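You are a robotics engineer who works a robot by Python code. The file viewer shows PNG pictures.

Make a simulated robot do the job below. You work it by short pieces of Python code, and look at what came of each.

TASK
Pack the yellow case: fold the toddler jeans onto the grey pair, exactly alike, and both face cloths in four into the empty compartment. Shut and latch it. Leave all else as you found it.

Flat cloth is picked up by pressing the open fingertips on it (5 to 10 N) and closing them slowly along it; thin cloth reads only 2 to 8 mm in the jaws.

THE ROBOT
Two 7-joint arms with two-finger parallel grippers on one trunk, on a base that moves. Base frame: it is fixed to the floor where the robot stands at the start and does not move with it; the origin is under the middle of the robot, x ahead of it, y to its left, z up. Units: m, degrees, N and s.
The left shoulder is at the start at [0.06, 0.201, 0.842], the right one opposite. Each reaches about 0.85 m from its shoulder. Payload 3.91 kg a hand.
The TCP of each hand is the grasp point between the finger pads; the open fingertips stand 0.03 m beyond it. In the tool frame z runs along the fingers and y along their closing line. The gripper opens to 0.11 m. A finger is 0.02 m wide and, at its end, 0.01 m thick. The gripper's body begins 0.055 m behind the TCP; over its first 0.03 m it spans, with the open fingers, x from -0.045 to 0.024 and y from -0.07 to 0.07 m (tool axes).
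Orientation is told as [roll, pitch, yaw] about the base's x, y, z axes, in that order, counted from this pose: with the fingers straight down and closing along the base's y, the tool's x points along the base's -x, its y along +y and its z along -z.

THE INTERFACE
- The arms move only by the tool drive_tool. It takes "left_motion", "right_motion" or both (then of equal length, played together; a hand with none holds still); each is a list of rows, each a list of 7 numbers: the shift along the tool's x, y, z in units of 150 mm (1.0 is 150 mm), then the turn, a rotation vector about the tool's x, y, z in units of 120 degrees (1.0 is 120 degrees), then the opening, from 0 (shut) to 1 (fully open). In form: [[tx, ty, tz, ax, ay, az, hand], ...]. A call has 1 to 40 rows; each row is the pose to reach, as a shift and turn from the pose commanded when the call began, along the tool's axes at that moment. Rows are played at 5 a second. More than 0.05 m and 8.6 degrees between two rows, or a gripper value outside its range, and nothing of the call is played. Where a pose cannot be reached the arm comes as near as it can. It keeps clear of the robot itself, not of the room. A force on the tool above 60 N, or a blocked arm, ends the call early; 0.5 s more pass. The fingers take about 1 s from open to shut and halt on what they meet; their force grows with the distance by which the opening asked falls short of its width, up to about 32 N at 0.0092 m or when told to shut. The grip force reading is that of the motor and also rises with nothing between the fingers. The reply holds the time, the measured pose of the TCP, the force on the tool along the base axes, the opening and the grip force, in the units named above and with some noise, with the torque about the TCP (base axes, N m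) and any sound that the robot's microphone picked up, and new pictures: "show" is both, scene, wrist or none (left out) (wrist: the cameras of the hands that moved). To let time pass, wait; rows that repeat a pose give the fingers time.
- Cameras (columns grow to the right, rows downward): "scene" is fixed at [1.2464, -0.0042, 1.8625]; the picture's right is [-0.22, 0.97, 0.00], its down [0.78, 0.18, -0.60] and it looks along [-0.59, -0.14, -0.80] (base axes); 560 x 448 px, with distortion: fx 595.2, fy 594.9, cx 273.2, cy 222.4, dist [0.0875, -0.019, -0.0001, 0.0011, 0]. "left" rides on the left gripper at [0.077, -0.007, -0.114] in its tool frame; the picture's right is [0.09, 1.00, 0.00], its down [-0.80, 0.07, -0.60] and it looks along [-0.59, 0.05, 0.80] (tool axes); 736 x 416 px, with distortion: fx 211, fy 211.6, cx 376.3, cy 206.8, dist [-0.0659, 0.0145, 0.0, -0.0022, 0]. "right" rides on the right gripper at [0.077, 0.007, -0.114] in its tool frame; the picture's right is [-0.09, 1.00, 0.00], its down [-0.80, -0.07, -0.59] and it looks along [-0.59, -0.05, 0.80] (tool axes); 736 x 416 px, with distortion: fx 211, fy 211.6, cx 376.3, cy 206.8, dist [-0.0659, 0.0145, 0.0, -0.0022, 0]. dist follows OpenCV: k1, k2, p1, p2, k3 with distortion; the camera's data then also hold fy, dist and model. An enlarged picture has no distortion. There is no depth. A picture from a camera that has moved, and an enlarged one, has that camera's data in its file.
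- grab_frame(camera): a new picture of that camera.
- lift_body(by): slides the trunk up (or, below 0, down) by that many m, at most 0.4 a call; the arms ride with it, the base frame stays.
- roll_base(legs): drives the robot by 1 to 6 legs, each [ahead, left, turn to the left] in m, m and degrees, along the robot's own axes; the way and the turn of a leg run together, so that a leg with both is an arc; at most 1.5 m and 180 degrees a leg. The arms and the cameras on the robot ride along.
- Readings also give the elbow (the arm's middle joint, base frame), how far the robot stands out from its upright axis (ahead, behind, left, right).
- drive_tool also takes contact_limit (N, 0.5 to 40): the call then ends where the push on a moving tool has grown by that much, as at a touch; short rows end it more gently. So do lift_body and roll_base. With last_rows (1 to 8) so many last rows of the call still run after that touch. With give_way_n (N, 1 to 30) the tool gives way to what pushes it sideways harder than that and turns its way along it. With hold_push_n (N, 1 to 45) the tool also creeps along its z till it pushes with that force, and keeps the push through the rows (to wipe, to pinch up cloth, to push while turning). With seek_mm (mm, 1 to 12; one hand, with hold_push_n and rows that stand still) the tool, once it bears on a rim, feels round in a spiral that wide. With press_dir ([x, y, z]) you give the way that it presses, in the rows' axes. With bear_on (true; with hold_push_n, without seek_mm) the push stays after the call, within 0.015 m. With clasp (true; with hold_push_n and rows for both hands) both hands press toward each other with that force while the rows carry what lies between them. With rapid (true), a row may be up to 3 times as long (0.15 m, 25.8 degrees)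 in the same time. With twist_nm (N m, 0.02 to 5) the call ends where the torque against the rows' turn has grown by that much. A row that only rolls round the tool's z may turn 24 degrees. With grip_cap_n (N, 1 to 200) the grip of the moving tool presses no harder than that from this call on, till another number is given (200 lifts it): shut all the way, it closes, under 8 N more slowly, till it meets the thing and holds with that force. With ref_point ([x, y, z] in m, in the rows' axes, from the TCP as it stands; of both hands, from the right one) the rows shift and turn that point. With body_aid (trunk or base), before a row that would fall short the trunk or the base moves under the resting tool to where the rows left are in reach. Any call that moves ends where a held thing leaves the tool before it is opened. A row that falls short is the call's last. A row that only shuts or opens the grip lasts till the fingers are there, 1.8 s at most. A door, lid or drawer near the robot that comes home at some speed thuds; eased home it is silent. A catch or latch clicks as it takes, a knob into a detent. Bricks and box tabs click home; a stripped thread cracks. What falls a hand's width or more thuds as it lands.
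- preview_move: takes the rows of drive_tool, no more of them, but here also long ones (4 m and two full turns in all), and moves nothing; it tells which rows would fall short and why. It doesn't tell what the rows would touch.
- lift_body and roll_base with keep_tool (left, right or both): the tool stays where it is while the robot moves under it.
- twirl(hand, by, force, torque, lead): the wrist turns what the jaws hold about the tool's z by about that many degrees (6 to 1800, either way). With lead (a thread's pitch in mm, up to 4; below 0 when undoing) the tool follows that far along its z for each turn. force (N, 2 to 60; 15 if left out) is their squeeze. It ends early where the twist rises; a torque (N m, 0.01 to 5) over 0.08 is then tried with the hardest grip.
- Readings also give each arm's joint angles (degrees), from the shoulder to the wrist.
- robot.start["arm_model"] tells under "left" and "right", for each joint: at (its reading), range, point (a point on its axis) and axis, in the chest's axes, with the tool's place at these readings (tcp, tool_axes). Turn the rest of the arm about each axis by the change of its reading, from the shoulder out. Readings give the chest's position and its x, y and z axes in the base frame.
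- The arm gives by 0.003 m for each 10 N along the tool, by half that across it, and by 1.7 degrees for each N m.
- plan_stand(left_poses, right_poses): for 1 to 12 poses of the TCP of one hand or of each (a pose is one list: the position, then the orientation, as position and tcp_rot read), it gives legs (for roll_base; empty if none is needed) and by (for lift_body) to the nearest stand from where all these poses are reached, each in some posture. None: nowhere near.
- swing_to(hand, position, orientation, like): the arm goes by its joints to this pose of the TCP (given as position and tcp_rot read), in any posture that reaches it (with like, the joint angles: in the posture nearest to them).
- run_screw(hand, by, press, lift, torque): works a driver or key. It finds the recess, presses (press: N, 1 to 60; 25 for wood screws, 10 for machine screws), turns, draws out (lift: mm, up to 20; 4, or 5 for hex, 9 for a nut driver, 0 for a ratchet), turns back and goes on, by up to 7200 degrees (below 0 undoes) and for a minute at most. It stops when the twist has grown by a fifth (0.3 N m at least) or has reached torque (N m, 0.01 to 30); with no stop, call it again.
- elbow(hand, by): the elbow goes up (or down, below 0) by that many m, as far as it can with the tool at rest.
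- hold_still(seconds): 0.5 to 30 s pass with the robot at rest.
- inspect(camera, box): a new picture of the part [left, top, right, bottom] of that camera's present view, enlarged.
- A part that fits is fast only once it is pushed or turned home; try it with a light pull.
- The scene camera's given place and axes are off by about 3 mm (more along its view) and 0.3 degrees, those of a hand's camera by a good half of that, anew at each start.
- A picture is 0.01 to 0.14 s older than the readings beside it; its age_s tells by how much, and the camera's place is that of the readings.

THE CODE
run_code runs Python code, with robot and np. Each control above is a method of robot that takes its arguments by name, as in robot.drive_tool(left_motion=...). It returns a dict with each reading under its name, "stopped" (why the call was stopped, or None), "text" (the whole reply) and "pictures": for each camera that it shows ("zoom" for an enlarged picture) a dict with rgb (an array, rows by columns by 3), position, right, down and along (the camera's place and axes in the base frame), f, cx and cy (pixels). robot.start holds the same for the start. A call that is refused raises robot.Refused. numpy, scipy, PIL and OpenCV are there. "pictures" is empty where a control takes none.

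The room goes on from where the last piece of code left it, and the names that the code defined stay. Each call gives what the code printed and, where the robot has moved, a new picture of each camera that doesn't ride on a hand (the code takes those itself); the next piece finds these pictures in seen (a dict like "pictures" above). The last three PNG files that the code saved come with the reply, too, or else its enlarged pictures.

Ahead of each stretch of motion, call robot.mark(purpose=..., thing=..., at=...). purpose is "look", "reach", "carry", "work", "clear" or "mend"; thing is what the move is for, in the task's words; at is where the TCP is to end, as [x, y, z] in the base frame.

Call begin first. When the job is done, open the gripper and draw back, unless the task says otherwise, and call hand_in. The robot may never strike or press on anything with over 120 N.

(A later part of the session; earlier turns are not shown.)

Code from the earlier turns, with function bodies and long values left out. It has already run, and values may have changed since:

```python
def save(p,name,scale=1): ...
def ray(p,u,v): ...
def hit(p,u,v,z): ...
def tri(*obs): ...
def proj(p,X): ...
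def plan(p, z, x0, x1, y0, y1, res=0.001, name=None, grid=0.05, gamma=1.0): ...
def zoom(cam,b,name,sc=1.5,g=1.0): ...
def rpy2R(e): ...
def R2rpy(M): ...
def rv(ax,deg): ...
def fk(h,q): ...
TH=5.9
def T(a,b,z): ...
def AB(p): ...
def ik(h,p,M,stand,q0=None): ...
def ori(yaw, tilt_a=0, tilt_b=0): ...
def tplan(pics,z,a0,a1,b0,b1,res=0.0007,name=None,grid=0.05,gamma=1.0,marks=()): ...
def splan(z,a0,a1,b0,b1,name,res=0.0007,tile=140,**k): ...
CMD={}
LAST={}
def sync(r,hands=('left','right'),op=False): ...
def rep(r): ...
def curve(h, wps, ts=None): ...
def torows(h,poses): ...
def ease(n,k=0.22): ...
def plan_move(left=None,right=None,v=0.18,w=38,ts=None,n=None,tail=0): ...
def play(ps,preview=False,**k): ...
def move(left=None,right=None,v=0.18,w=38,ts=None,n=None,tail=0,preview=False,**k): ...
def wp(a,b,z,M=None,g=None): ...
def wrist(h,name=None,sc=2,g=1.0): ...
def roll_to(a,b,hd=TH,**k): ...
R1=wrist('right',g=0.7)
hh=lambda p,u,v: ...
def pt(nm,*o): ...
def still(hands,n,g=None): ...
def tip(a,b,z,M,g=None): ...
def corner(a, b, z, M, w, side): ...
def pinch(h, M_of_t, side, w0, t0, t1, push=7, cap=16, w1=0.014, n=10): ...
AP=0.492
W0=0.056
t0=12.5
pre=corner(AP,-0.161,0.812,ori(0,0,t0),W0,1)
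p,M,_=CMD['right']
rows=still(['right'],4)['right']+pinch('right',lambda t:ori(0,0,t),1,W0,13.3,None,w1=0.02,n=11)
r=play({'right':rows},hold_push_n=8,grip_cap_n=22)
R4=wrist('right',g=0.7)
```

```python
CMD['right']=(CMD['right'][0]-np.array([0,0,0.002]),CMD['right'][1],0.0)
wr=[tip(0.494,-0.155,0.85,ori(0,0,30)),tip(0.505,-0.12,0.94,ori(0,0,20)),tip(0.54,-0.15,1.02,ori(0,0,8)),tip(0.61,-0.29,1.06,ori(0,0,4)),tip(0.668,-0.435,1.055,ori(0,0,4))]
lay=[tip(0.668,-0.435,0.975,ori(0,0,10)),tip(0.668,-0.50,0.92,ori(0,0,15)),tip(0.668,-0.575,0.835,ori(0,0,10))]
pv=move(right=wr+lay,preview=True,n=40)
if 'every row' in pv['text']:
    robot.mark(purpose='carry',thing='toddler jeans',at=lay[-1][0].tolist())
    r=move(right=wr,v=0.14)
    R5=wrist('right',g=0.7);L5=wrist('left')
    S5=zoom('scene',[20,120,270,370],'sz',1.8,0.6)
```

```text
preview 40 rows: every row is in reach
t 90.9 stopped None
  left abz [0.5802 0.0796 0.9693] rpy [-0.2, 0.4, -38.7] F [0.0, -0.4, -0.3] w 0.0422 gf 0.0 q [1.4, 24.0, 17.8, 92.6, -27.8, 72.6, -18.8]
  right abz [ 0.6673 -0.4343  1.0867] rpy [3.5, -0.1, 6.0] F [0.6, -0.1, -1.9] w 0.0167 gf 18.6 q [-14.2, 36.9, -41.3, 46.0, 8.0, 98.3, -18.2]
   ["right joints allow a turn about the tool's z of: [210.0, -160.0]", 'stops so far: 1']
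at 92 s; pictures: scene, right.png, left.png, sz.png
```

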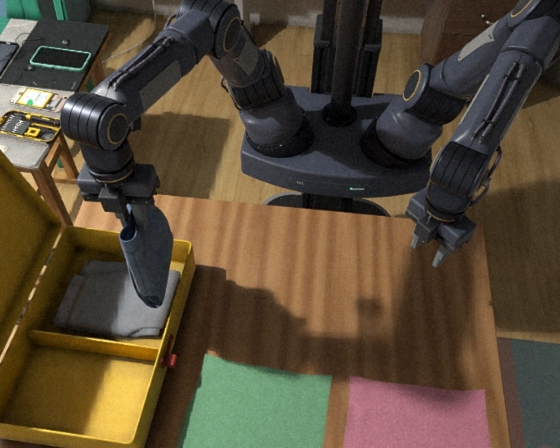

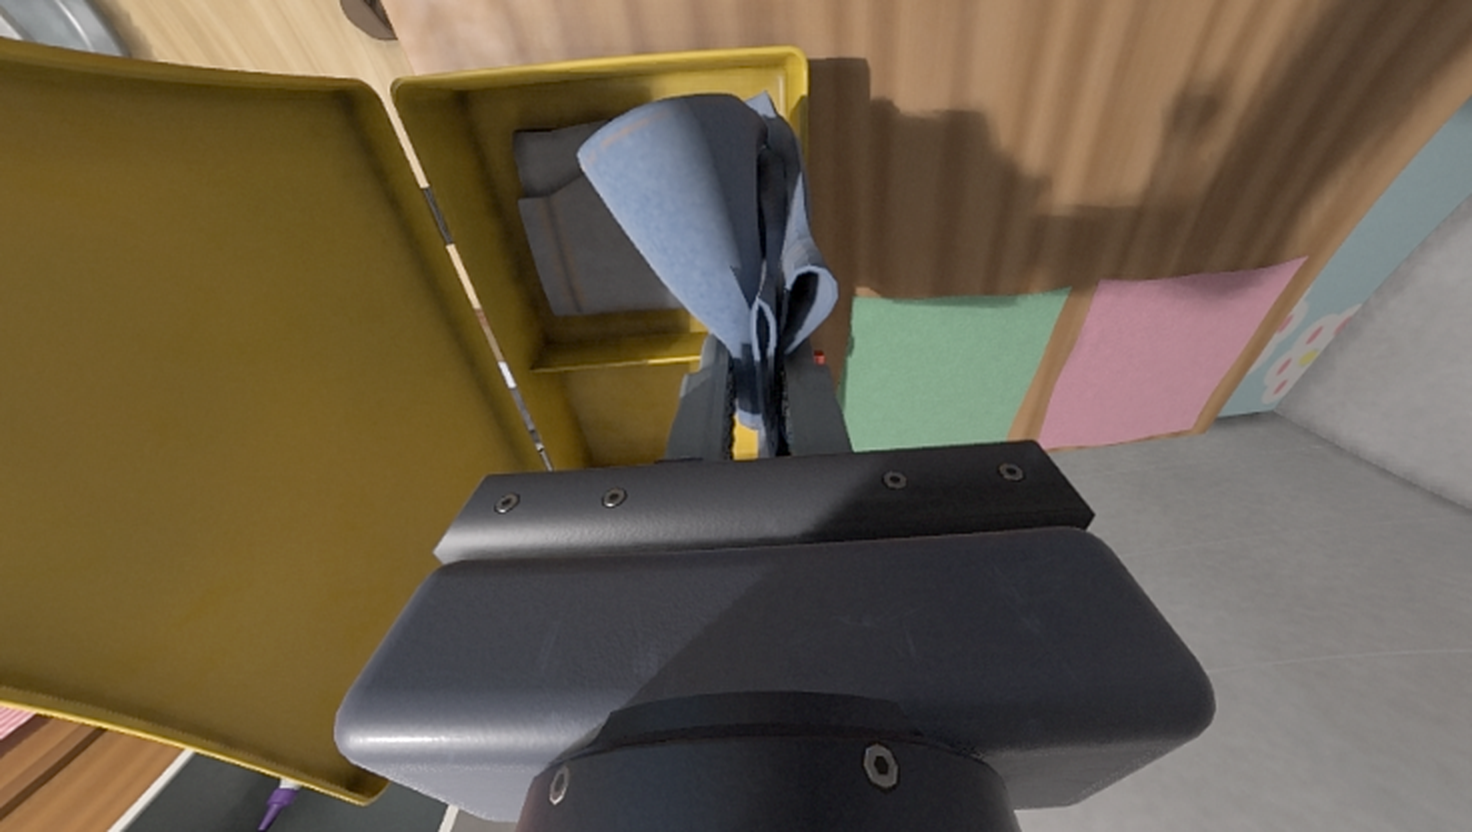

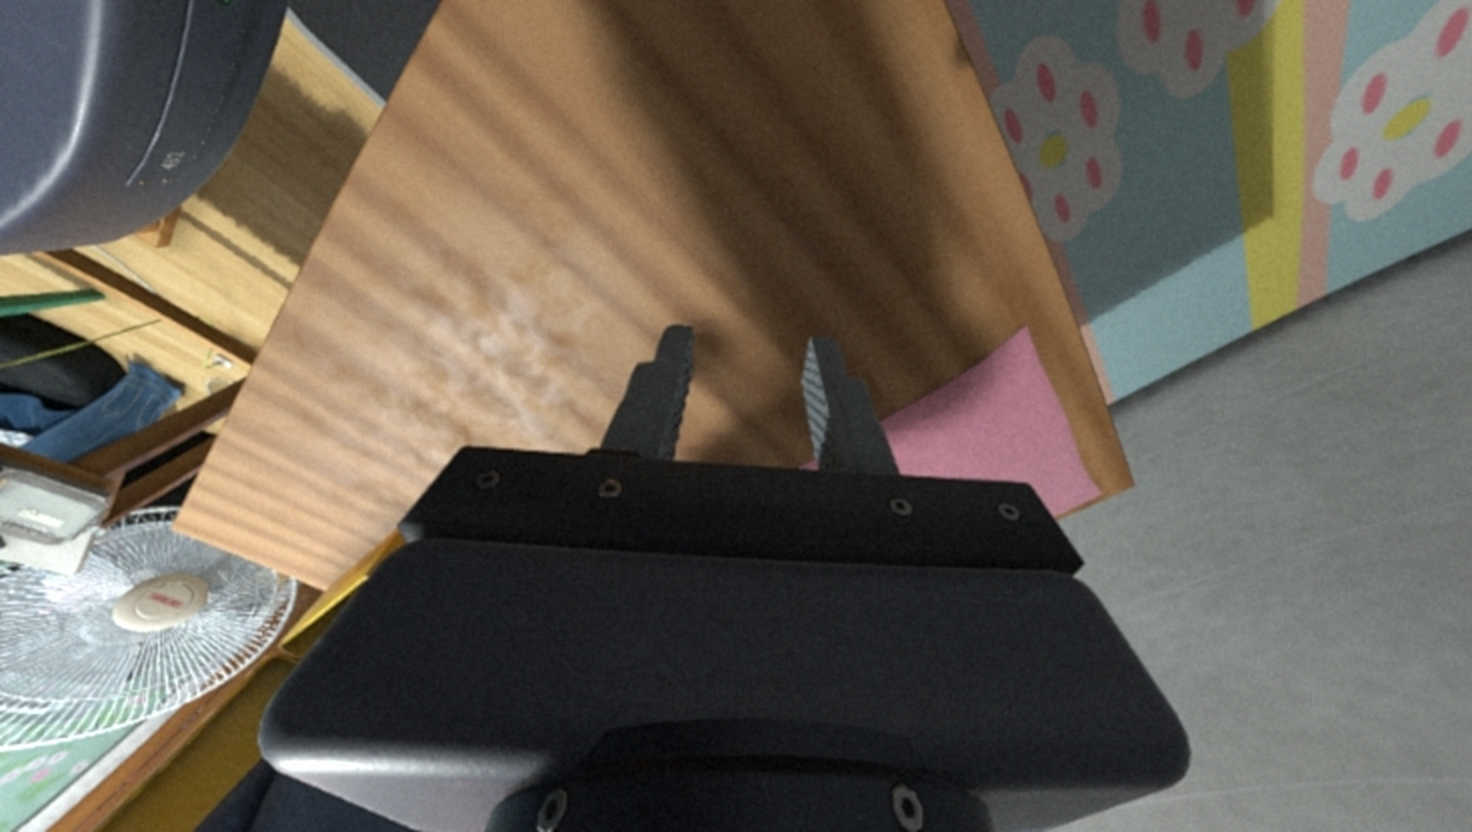

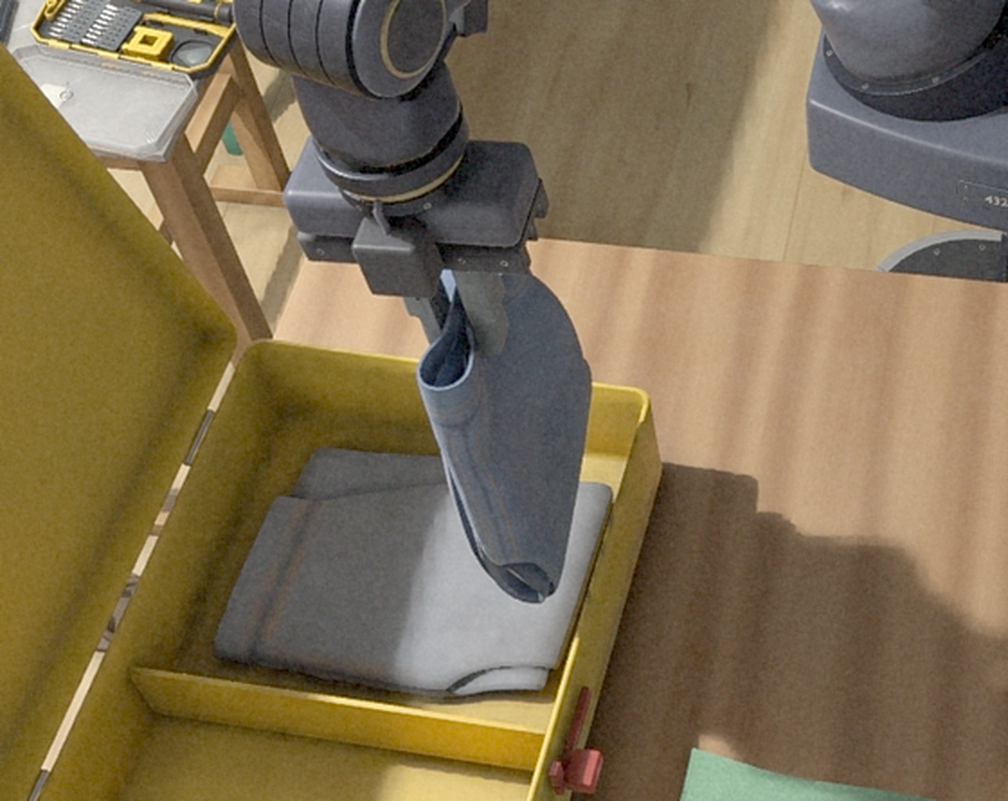

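```python
for z in (0.885,0.895): print('bottom far',AB(hit(S5,542/1.8,598/1.8,z)),'near',AB(hit(S5,590/1.8,380/1.8,z)))
pt('grey waist near',(S5,277/1.8,497/1.8),hh(R5,517,198))
pt('grey waist far',(S5,215/1.8,652/1.8),hh(R5,555,314))
pt('grey hemfold near',(S5,318/1.8,450/1.8),hh(R5,515,131))
pt('divider back',(S5,133/1.8,668/1.8),hh(R5,530,371))
pt('rim back near',(S5,250/1.8,343/1.8),hh(R5,397,82))
pt('rim front near',(S5,645/1.8,392/1.8),hh(R5,803,50))
tplan([R5],0.782,0.7,1.08,-0.4,0.27,0.0006,'pr.png',gamma=0.7)
zoom('right',[0,300,240,416],'rz',1.5,0.6)
```

```text
bottom far [ 0.7254 -0.4109  0.885 ] near [ 0.5702 -0.4179  0.885 ]
bottom far [ 0.7307 -0.408   0.895 ] near [ 0.577  -0.4149  0.895 ]
grey waist near [ 0.6318 -0.6179  0.8033] [0.0045, 0.0045]
grey waist far [ 0.7402 -0.6252  0.7938] [0.0036, 0.0036]
grey hemfold near [ 0.5848 -0.6076  0.7897] [0.0057, 0.0057]
divider back [ 0.7773 -0.6492  0.8381] [0.0034, 0.0034]
rim back near [ 0.5491 -0.6484  0.8523] [0.0067, 0.0067]
rim front near [ 0.563  -0.3826  0.871 ] [0.0036, 0.0036]
at 94 s; pictures: pr.png, rz.png
```

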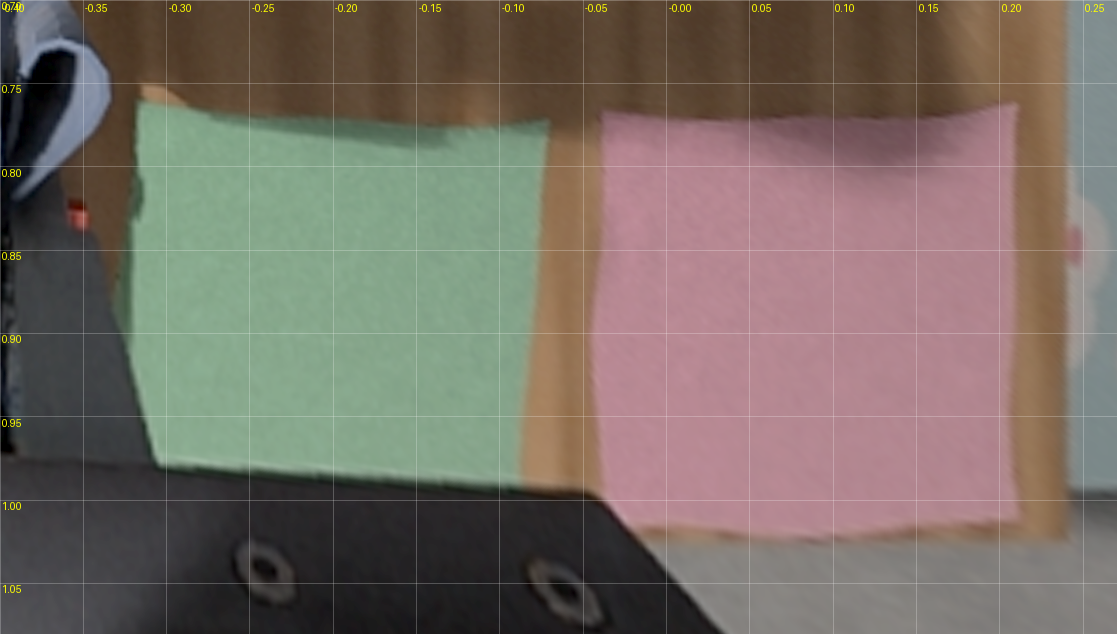

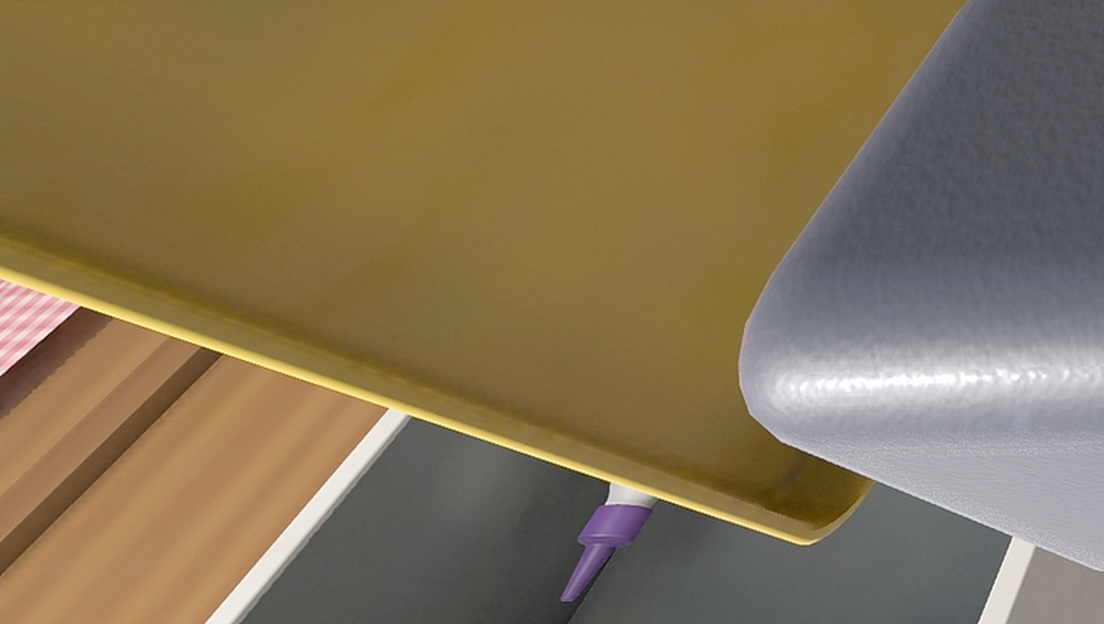

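```python
r=move(right=[tip(0.673,-0.442,0.985,ori(0,0,7))],v=0.09)
R5=wrist('right',g=0.7)
S5=zoom('scene',[30,180,230,360],'sz',1.8,0.6)
RZ=zoom('right',[240,0,460,200],'rz',1.5,0.6)
```

```text
t 94.9 stopped None
  left abz [0.5802 0.0797 0.9692] rpy [-0.2, 0.4, -38.7] F [0.2, -0.4, 0.3] w 0.0422 gf 0.1 q [1.3, 24.0, 17.9, 92.5, -27.8, 72.7, -18.8]
  right abz [ 0.6728 -0.4432  1.0165] rpy [6.8, -0.3, 6.0] F [0.8, 0.5, -1.9] w 0.0167 gf 17.6 q [-11.5, 38.3, -41.0, 55.7, 11.8, 88.0, -21.7]
   ["right joints allow a turn about the tool's z of: [210.0, -160.0]", 'stops so far: 1']
at 96 s; pictures: scene, right.png, sz.png, rz.png
```

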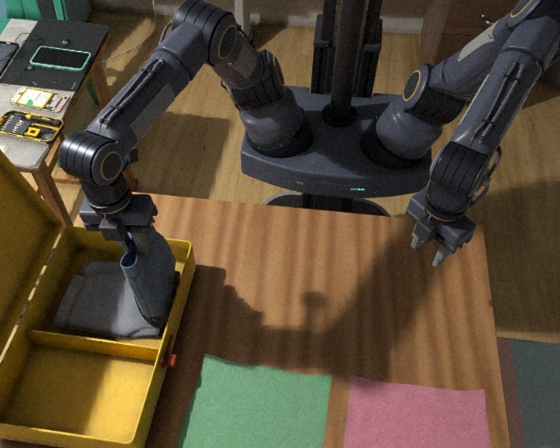

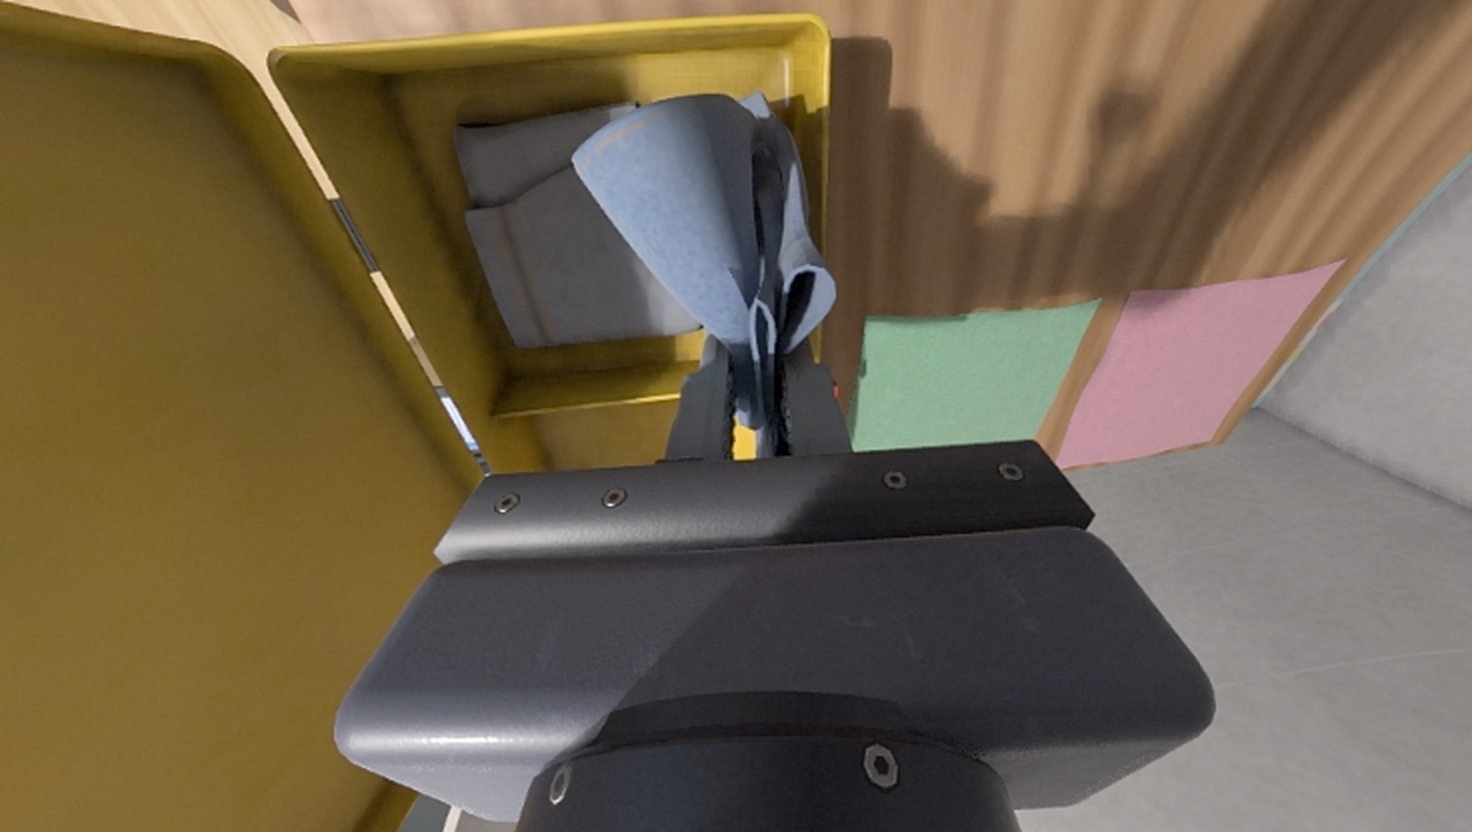

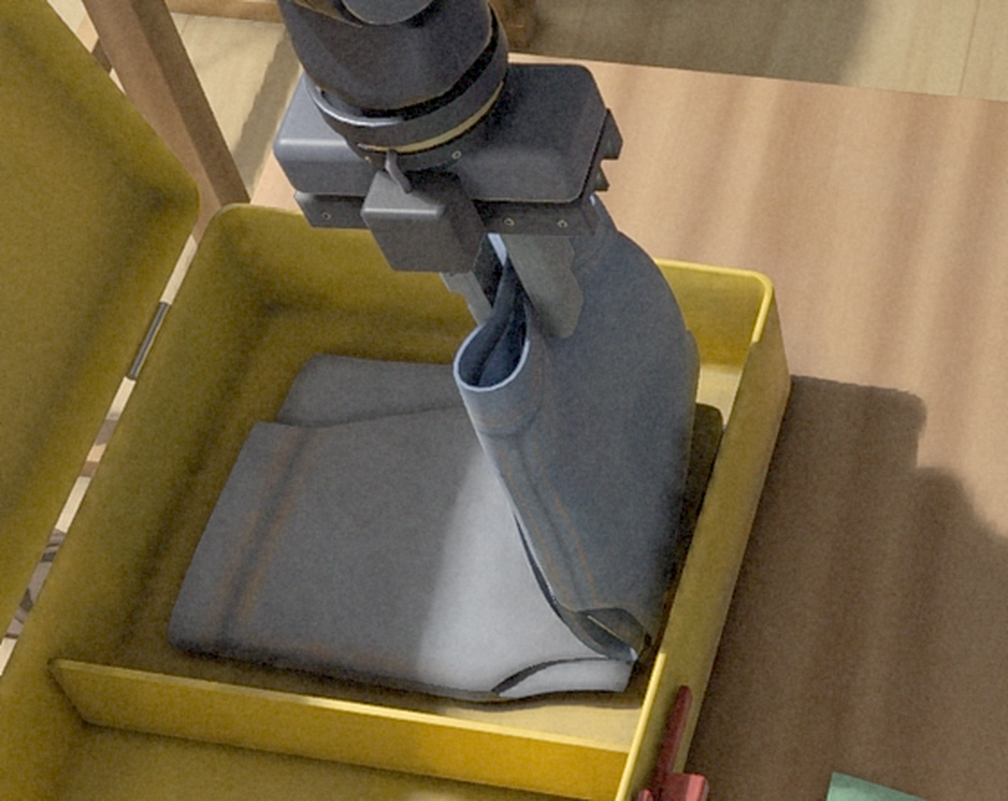

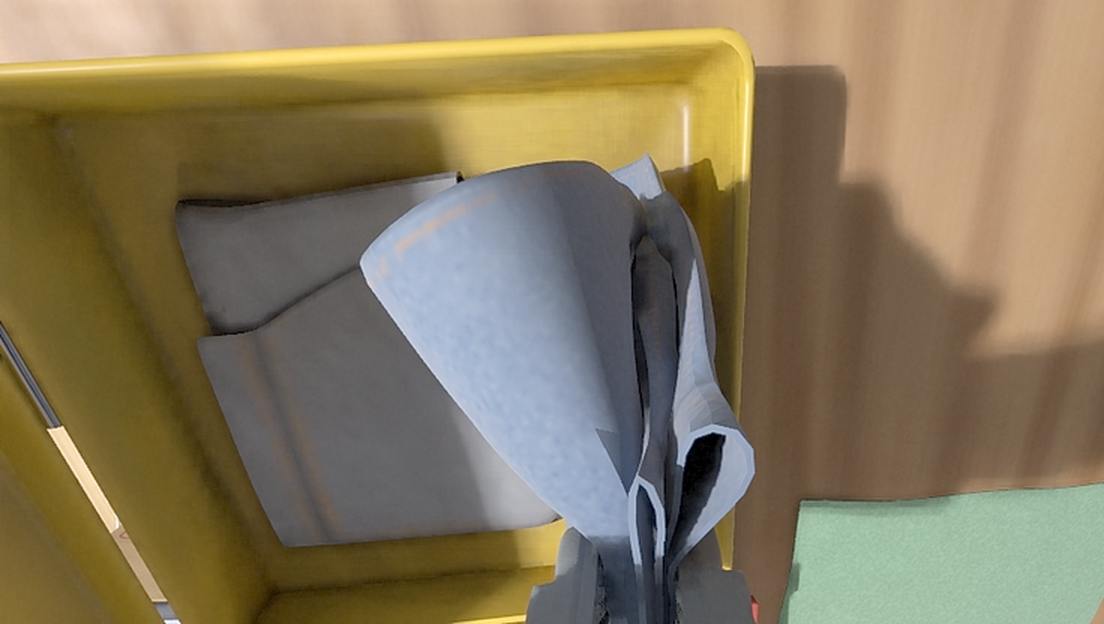

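```python
wr=[tip(0.673,-0.455,0.962,ori(0,0,10)),tip(0.672,-0.513,0.908,ori(0,0,14)),tip(0.671,-0.555,0.86,ori(0,0,13)),tip(0.671,-0.571,0.83,ori(0,0,12))]
r=move(right=wr,v=0.08)
R5=wrist('right',g=0.6)
S5=zoom('scene',[20,200,210,360],'sz',1.8,0.55)
```

```text
t 99.1 stopped None
  left abz [0.58   0.0795 0.9693] rpy [-0.2, 0.4, -38.7] F [0.0, -0.3, 0.2] w 0.0422 gf 0.0 q [1.3, 24.0, 17.8, 92.5, -27.8, 72.7, -18.8]
  right abz [ 0.6722 -0.5761  0.8627] rpy [12.0, -0.4, 6.1] F [1.8, 1.3, 4.0] w 0.0167 gf 17.8 q [15.0, 51.6, -34.1, 48.4, 20.2, 80.3, -39.4]
   ["right joints allow a turn about the tool's z of: [220.0, -140.0]", 'stops so far: 1']
at 99 s; pictures: scene, right.png, sz.png
```

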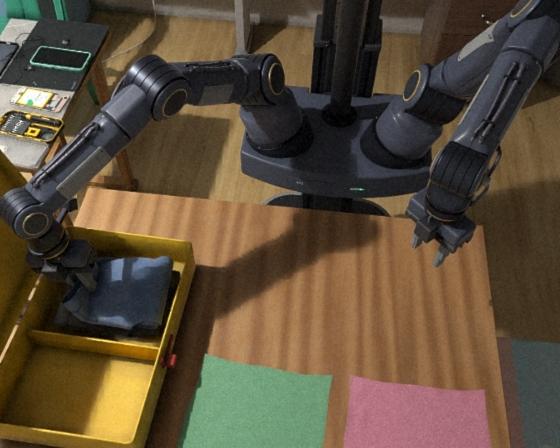

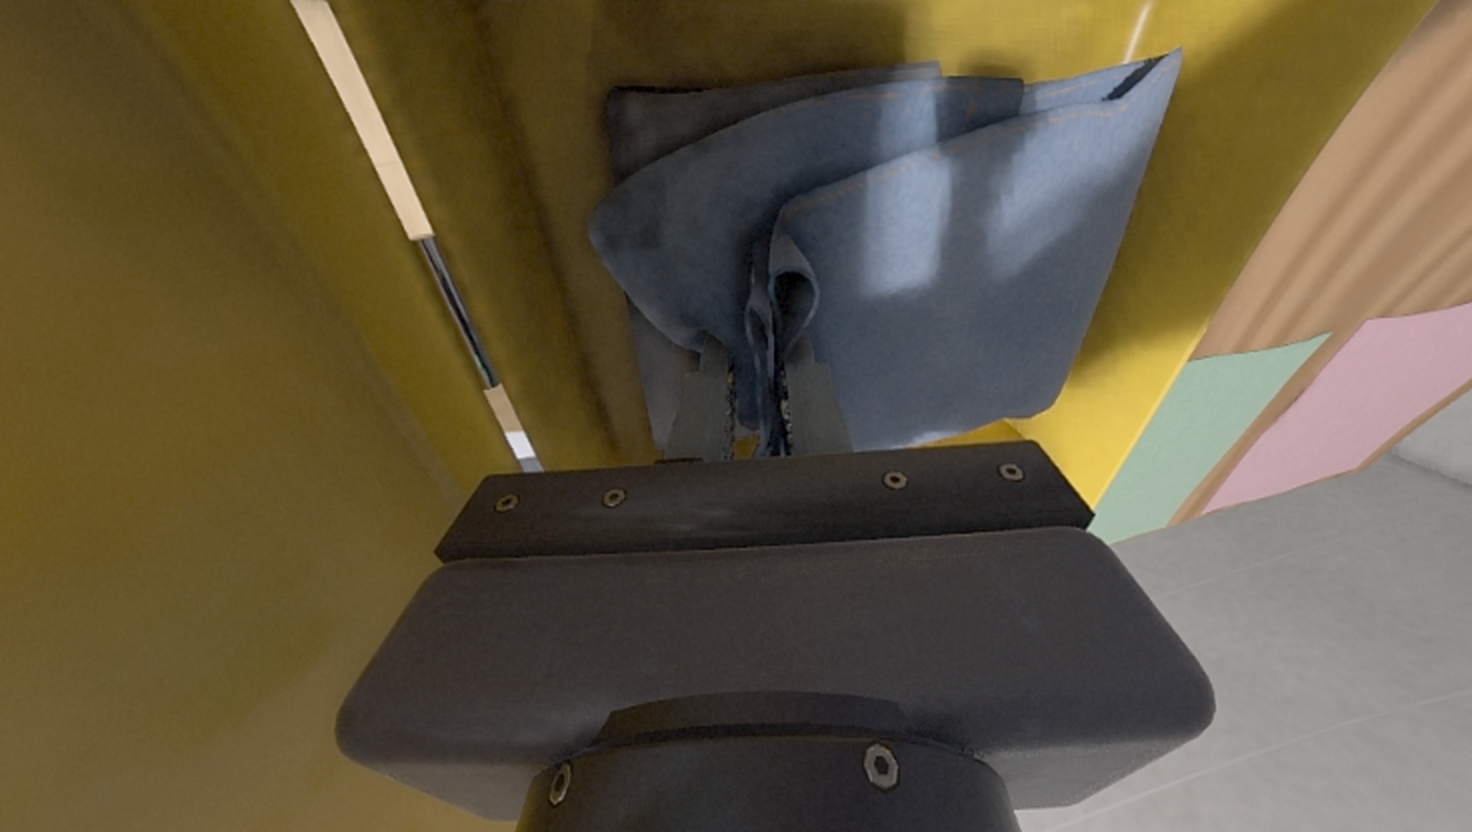

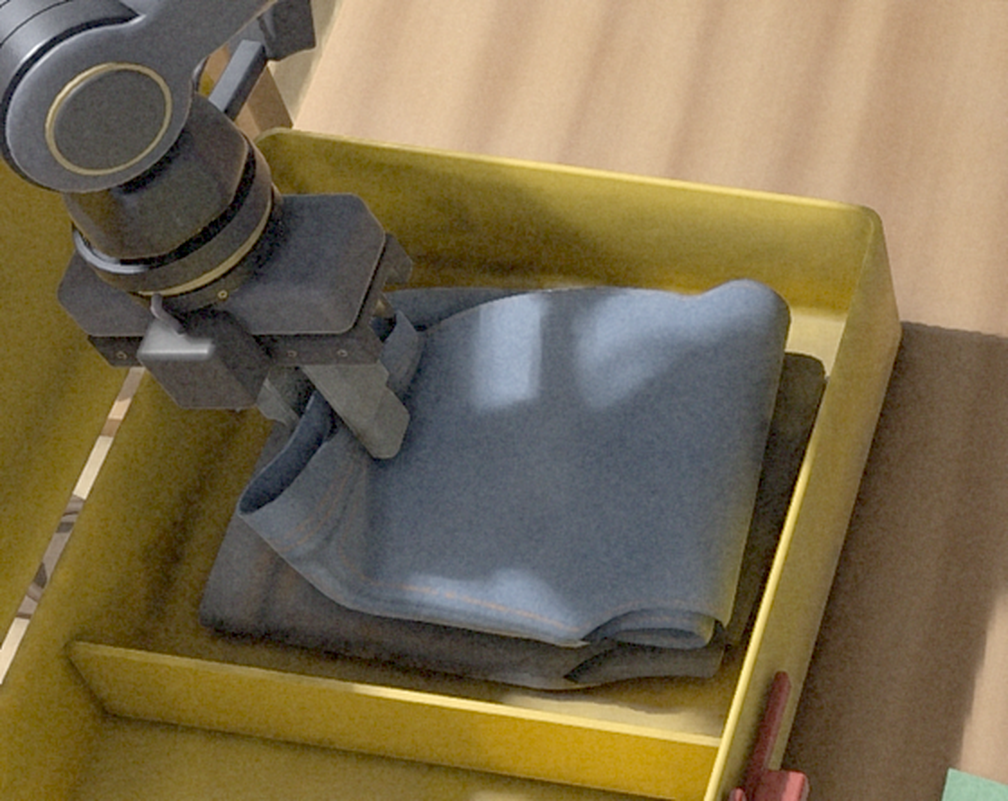

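```python
print(LAST['right_wrist_torque'])
robot.mark(purpose='clear',thing='toddler jeans',at=T(0.672,-0.58,0.87).tolist())
p,M,_=CMD['right'];c=AB(p+0.03*M[:,2]+0.0084*M[:,1]);print(c)
r=move(right=[corner(0.672,c[1]+0.002,0.842,ori(0,0,4),0.05,1)],n=5,tail=1)
R5=wrist('right',g=0.6)
S5=zoom('scene',[20,200,210,360],'sz',1.8,0.55)
```

```text
[0.04, 0.12, 0.01]
[ 0.671  -0.5628  0.8317]
t 100.7 stopped None
  left abz [0.58   0.0795 0.9693] rpy [-0.2, 0.4, -38.7] F [-0.2, -0.1, 0.2] w 0.0422 gf 0.1 q [1.3, 24.0, 17.8, 92.5, -27.8, 72.7, -18.8]
  right abz [ 0.672  -0.5862  0.8725] rpy [3.6, -0.4, 6.1] F [0.8, 0.2, 0.0] w 0.0496 gf 0.1 q [9.8, 50.3, -39.7, 51.9, 16.9, 75.1, -38.3]
   ["right joints allow a turn about the tool's z of: [220.0, -150.0]", 'stops so far: 1']
at 101 s; pictures: scene, right.png, sz.png
```

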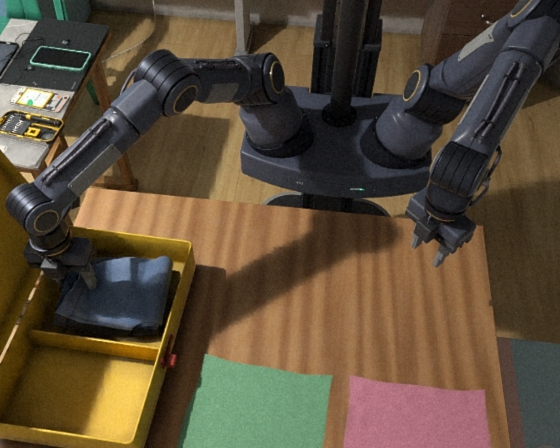

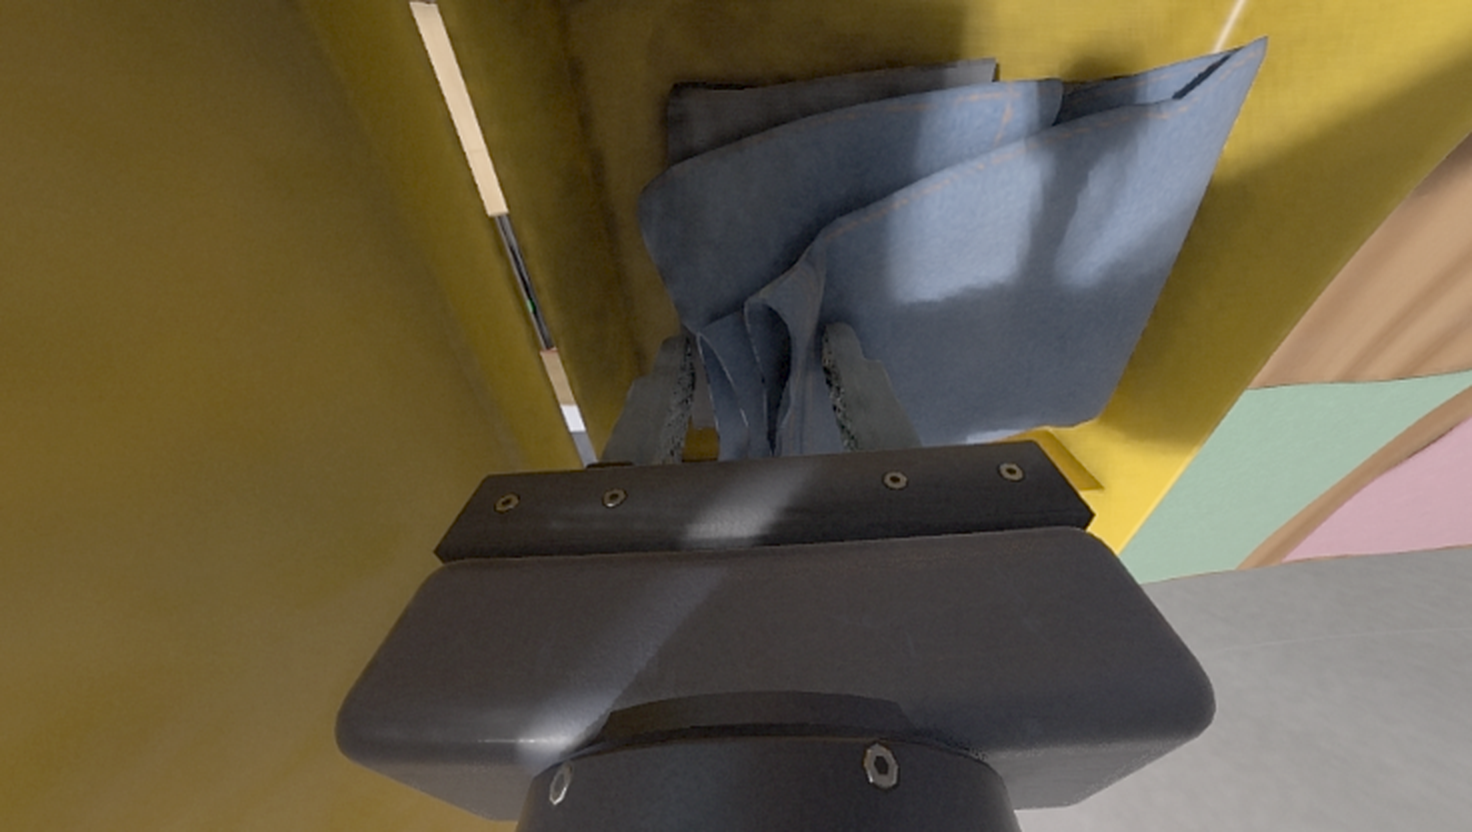

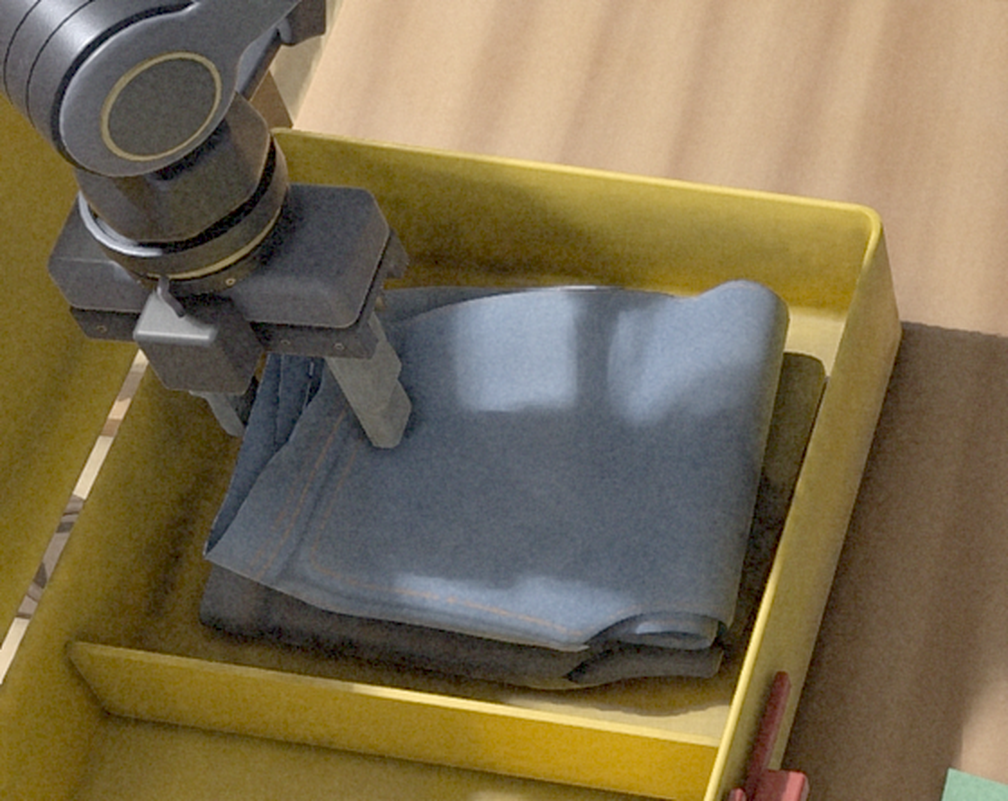

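```python
robot.mark(purpose='work',thing='toddler jeans',at=T(0.675,-0.605,0.87).tolist())
wr=[corner(0.675,-0.578,0.846,ori(0,0,-4),0.046,1),corner(0.675,-0.592,0.838,ori(0,0,-10),0.04,1)]
r=move(right=wr,v=0.05,contact_limit=8)
R5=wrist('right','r_a.png',g=0.6)
robot.mark(purpose='clear',thing='toddler jeans',at=T(0.70,-0.45,0.99).tolist())
wr=[corner(0.675,-0.588,0.875,ori(0,0,-9),0.04,1),wp(0.69,-0.55,0.96,ori(10,0,-4)),wp(0.715,-0.43,0.985,ori(40,3,0),0.036)]
r=move(right=wr,v=0.15)
R5=wrist('right',g=0.6)
S5=zoom('scene',[20,200,210,360],'sz',1.8,0.55)
```

```text
t 102.3 stopped None
  left abz [0.5802 0.0796 0.9693] rpy [-0.2, 0.4, -38.7] F [-0.1, -0.3, 0.0] w 0.0422 gf 0.1 q [1.3, 24.0, 17.8, 92.5, -27.8, 72.7, -18.8]
  right abz [ 0.6758 -0.6042  0.8739] rpy [-10.4, -0.3, 6.0] F [0.5, 0.8, 0.8] w 0.0401 gf 0.7 q [3.1, 50.9, -46.0, 56.7, 9.2, 65.0, -33.7]
   ["right joints allow a turn about the tool's z of: [220.0, -150.0]", 'stops so far: 1']
t 104.9 stopped None
  left abz [0.5802 0.0798 0.9692] rpy [-0.2, 0.4, -38.7] F [-0.2, -0.2, 0.3] w 0.0422 gf 0.0 q [1.3, 24.0, 17.8, 92.6, -27.8, 72.6, -18.7]
  right abz [ 0.7153 -0.4272  0.9867] rpy [-2.3, -2.0, 46.2] F [0.5, 0.3, 0.1] w 0.0371 gf 0.0 q [-11.6, 43.7, -36.3, 53.0, 5.3, 80.6, -55.9]
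   ["right joints allow a turn about the tool's z of: [250.0, -130.0]", 'stops so far: 1']
at 105 s; pictures: scene, r_a.png, right.png, sz.png
```

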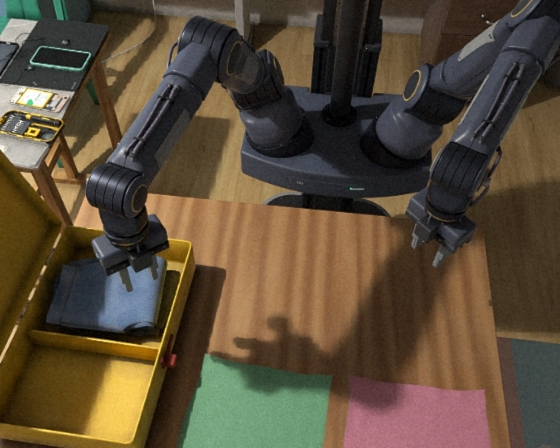

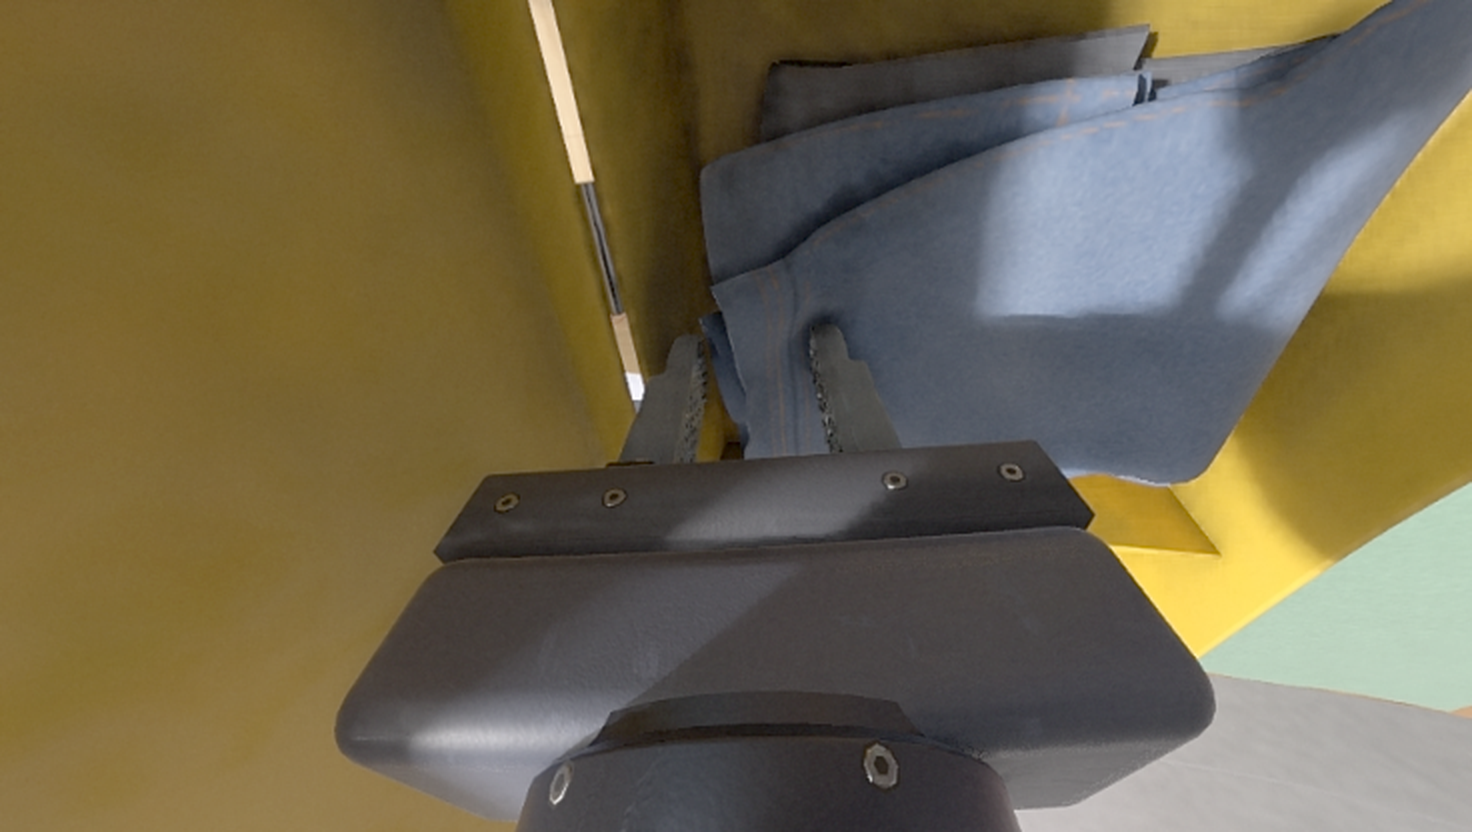

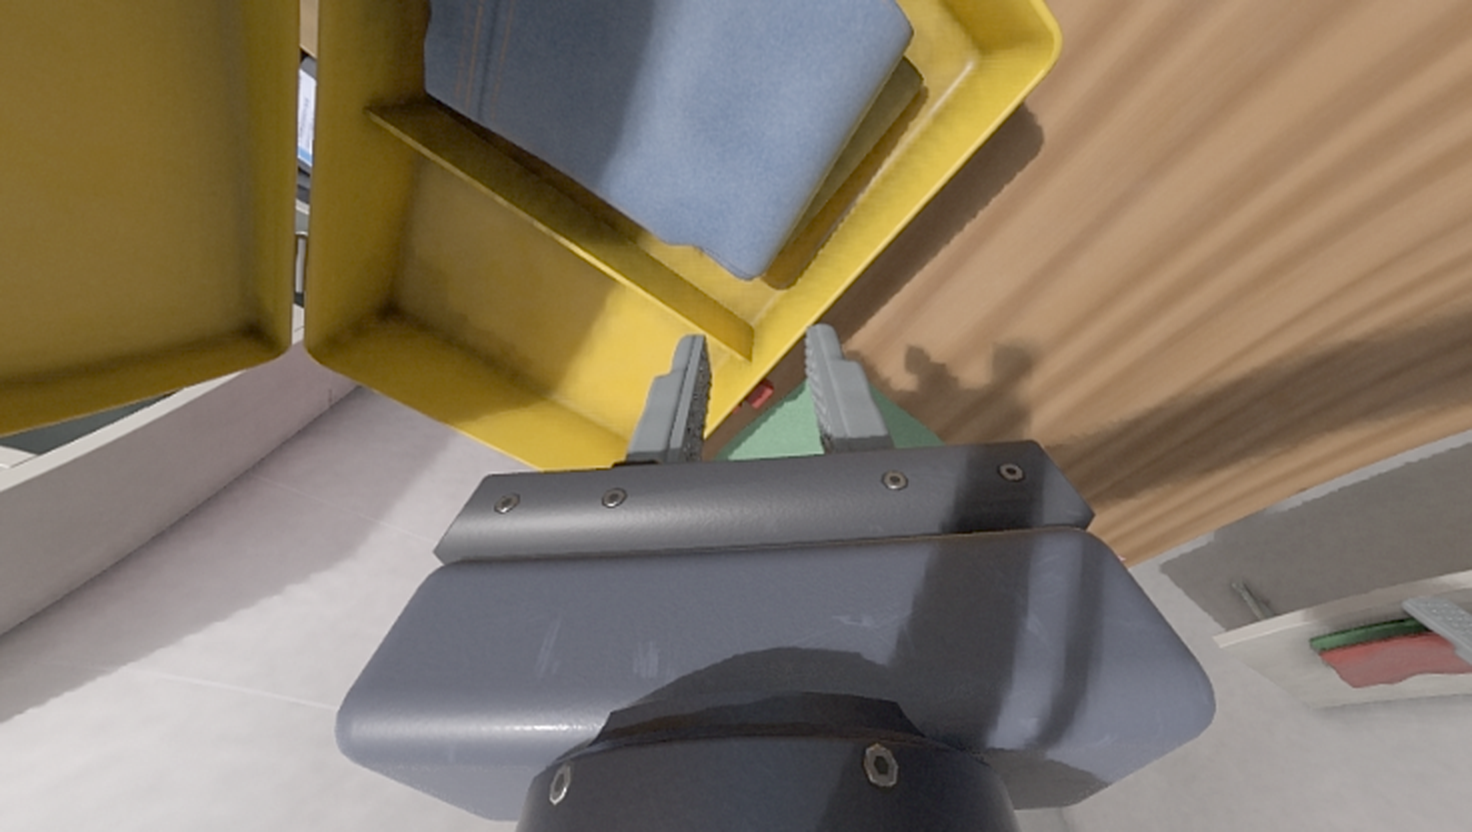

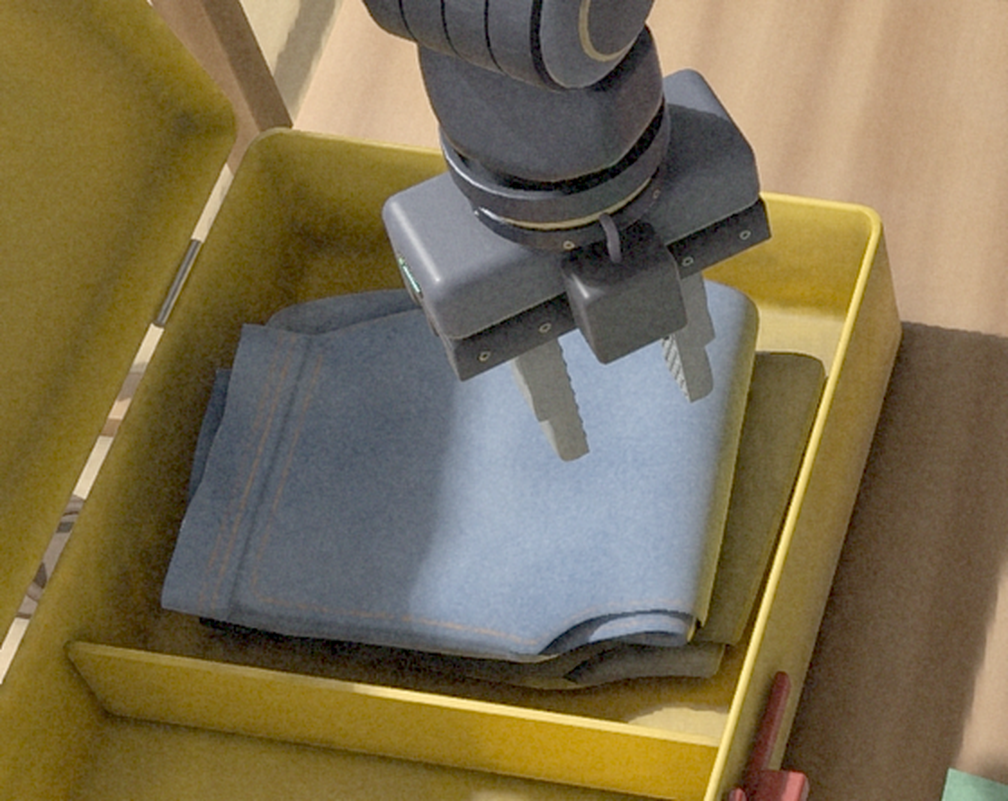

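```python
tplan([S5],0.838,0.55,0.82,-0.68,-0.35,0.0004,'plang.png',gamma=0.6)
tplan([R5],0.83,0.55,1.0,-0.70,-0.33,0.0005,'pr.png',gamma=0.6)
pt('blue waist far',(S5,163/1.8,607/1.8),hh(R5,425,91))
pt('blue crotch',(S5,540/1.8,655/1.8),hh(R5,678,245))
pt('blue fold far',(S5,695/1.8,625/1.8),hh(R5,752,278))
for st in [(0.109,-0.101,TH,0.98),(0.109,-0.13,TH,1.0),(0.13,-0.16,TH,1.0),(0.109,-0.03,TH,1.0)]:
    print(st)
    for nm,h,b in [('gR','right',-0.29),('gL','left',-0.11),('pR','right',-0.01),('pL','left',0.18)]:
        out=[]
        for t in (0,8,15,25):
            q,e=ik(h,*tip(0.777,b,0.781,ori(90 if h=='right' else -90,t))[:2],st,LAST[h+'_joint angles']);out.append((t,round(e),round(q[3])))
        print('  ',nm,out)
    out=[]
    for t in (10,20,30,40):
        q,e=ik('right',*tip(0.87,-0.52,0.80,ori(0,t))[:2],st,LAST['right_joint angles']);out.append((t,round(e),round(q[3])))
    print('   case',out)
```

```text
blue waist far [ 0.7529 -0.6278  0.8261] [0.0027, 0.0027]
blue crotch [ 0.7502 -0.4762  0.8221] [0.0064, 0.0064]
blue fold far [ 0.7356 -0.4224  0.8307] [0.002, 0.002]
(0.109, -0.101, 5.9, 0.98)
   gR [(0, 0, 40), (8, 0, 55), (15, 0, 65), (25, 0, 77)]
   gL [(0, 0, 13), (8, 0, 38), (15, 0, 50), (25, 0, 64)]
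   pR [(0, 22, 5), (8, 0, 11), (15, 0, 34), (25, 0, 51)]
   pL [(0, 0, 38), (8, 0, 53), (15, 0, 63), (25, 0, 75)]
   case [(10, 40, 5), (20, 9, 5), (30, 0, 32), (40, 0, 49)]
(0.109, -0.13, 5.9, 1.0)
   gR [(0, 0, 40), (8, 0, 54), (15, 0, 64), (25, 0, 76)]
   gL [(0, 0, 24), (8, 0, 43), (15, 0, 55), (25, 0, 67)]
   pR [(0, 33, 5), (8, 9, 5), (15, 0, 24), (25, 0, 44)]
   pL [(0, 0, 36), (8, 0, 51), (15, 0, 61), (25, 0, 73)]
   case [(10, 32, 5), (20, 1, 5), (30, 0, 38), (40, 0, 53)]
(0.13, -0.16, 5.9, 1.0)
   gR [(0, 0, 49), (8, 0, 61), (15, 0, 70), (25, 0, 81)]
   gL [(0, 0, 42), (8, 0, 55), (15, 0, 65), (25, 0, 76)]
   pR [(0, 30, 5), (8, 7, 5), (15, 0, 26), (25, 0, 44)]
   pL [(0, 0, 43), (8, 0, 57), (15, 0, 66), (25, 0, 77)]
   case [(10, 9, 5), (20, 0, 34), (30, 0, 51), (40, 0, 63)]
(0.109, -0.03, 5.9, 1.0)
   gR [(0, 0, 39), (8, 0, 54), (15, 0, 64), (25, 0, 76)]
   gL [(0, 18, 5), (8, 0, 18), (15, 0, 37), (25, 0, 53)]
   pR [(0, 0, 8), (8, 0, 36), (15, 0, 49), (25, 0, 63)]
   pL [(0, 0, 41), (8, 0, 55), (15, 0, 65), (25, 0, 77)]
   case [(10, 61, 5), (20, 31, 5), (30, 2, 5), (40, 0, 33)]
at 105 s; pictures: plang.png, pr.png
```

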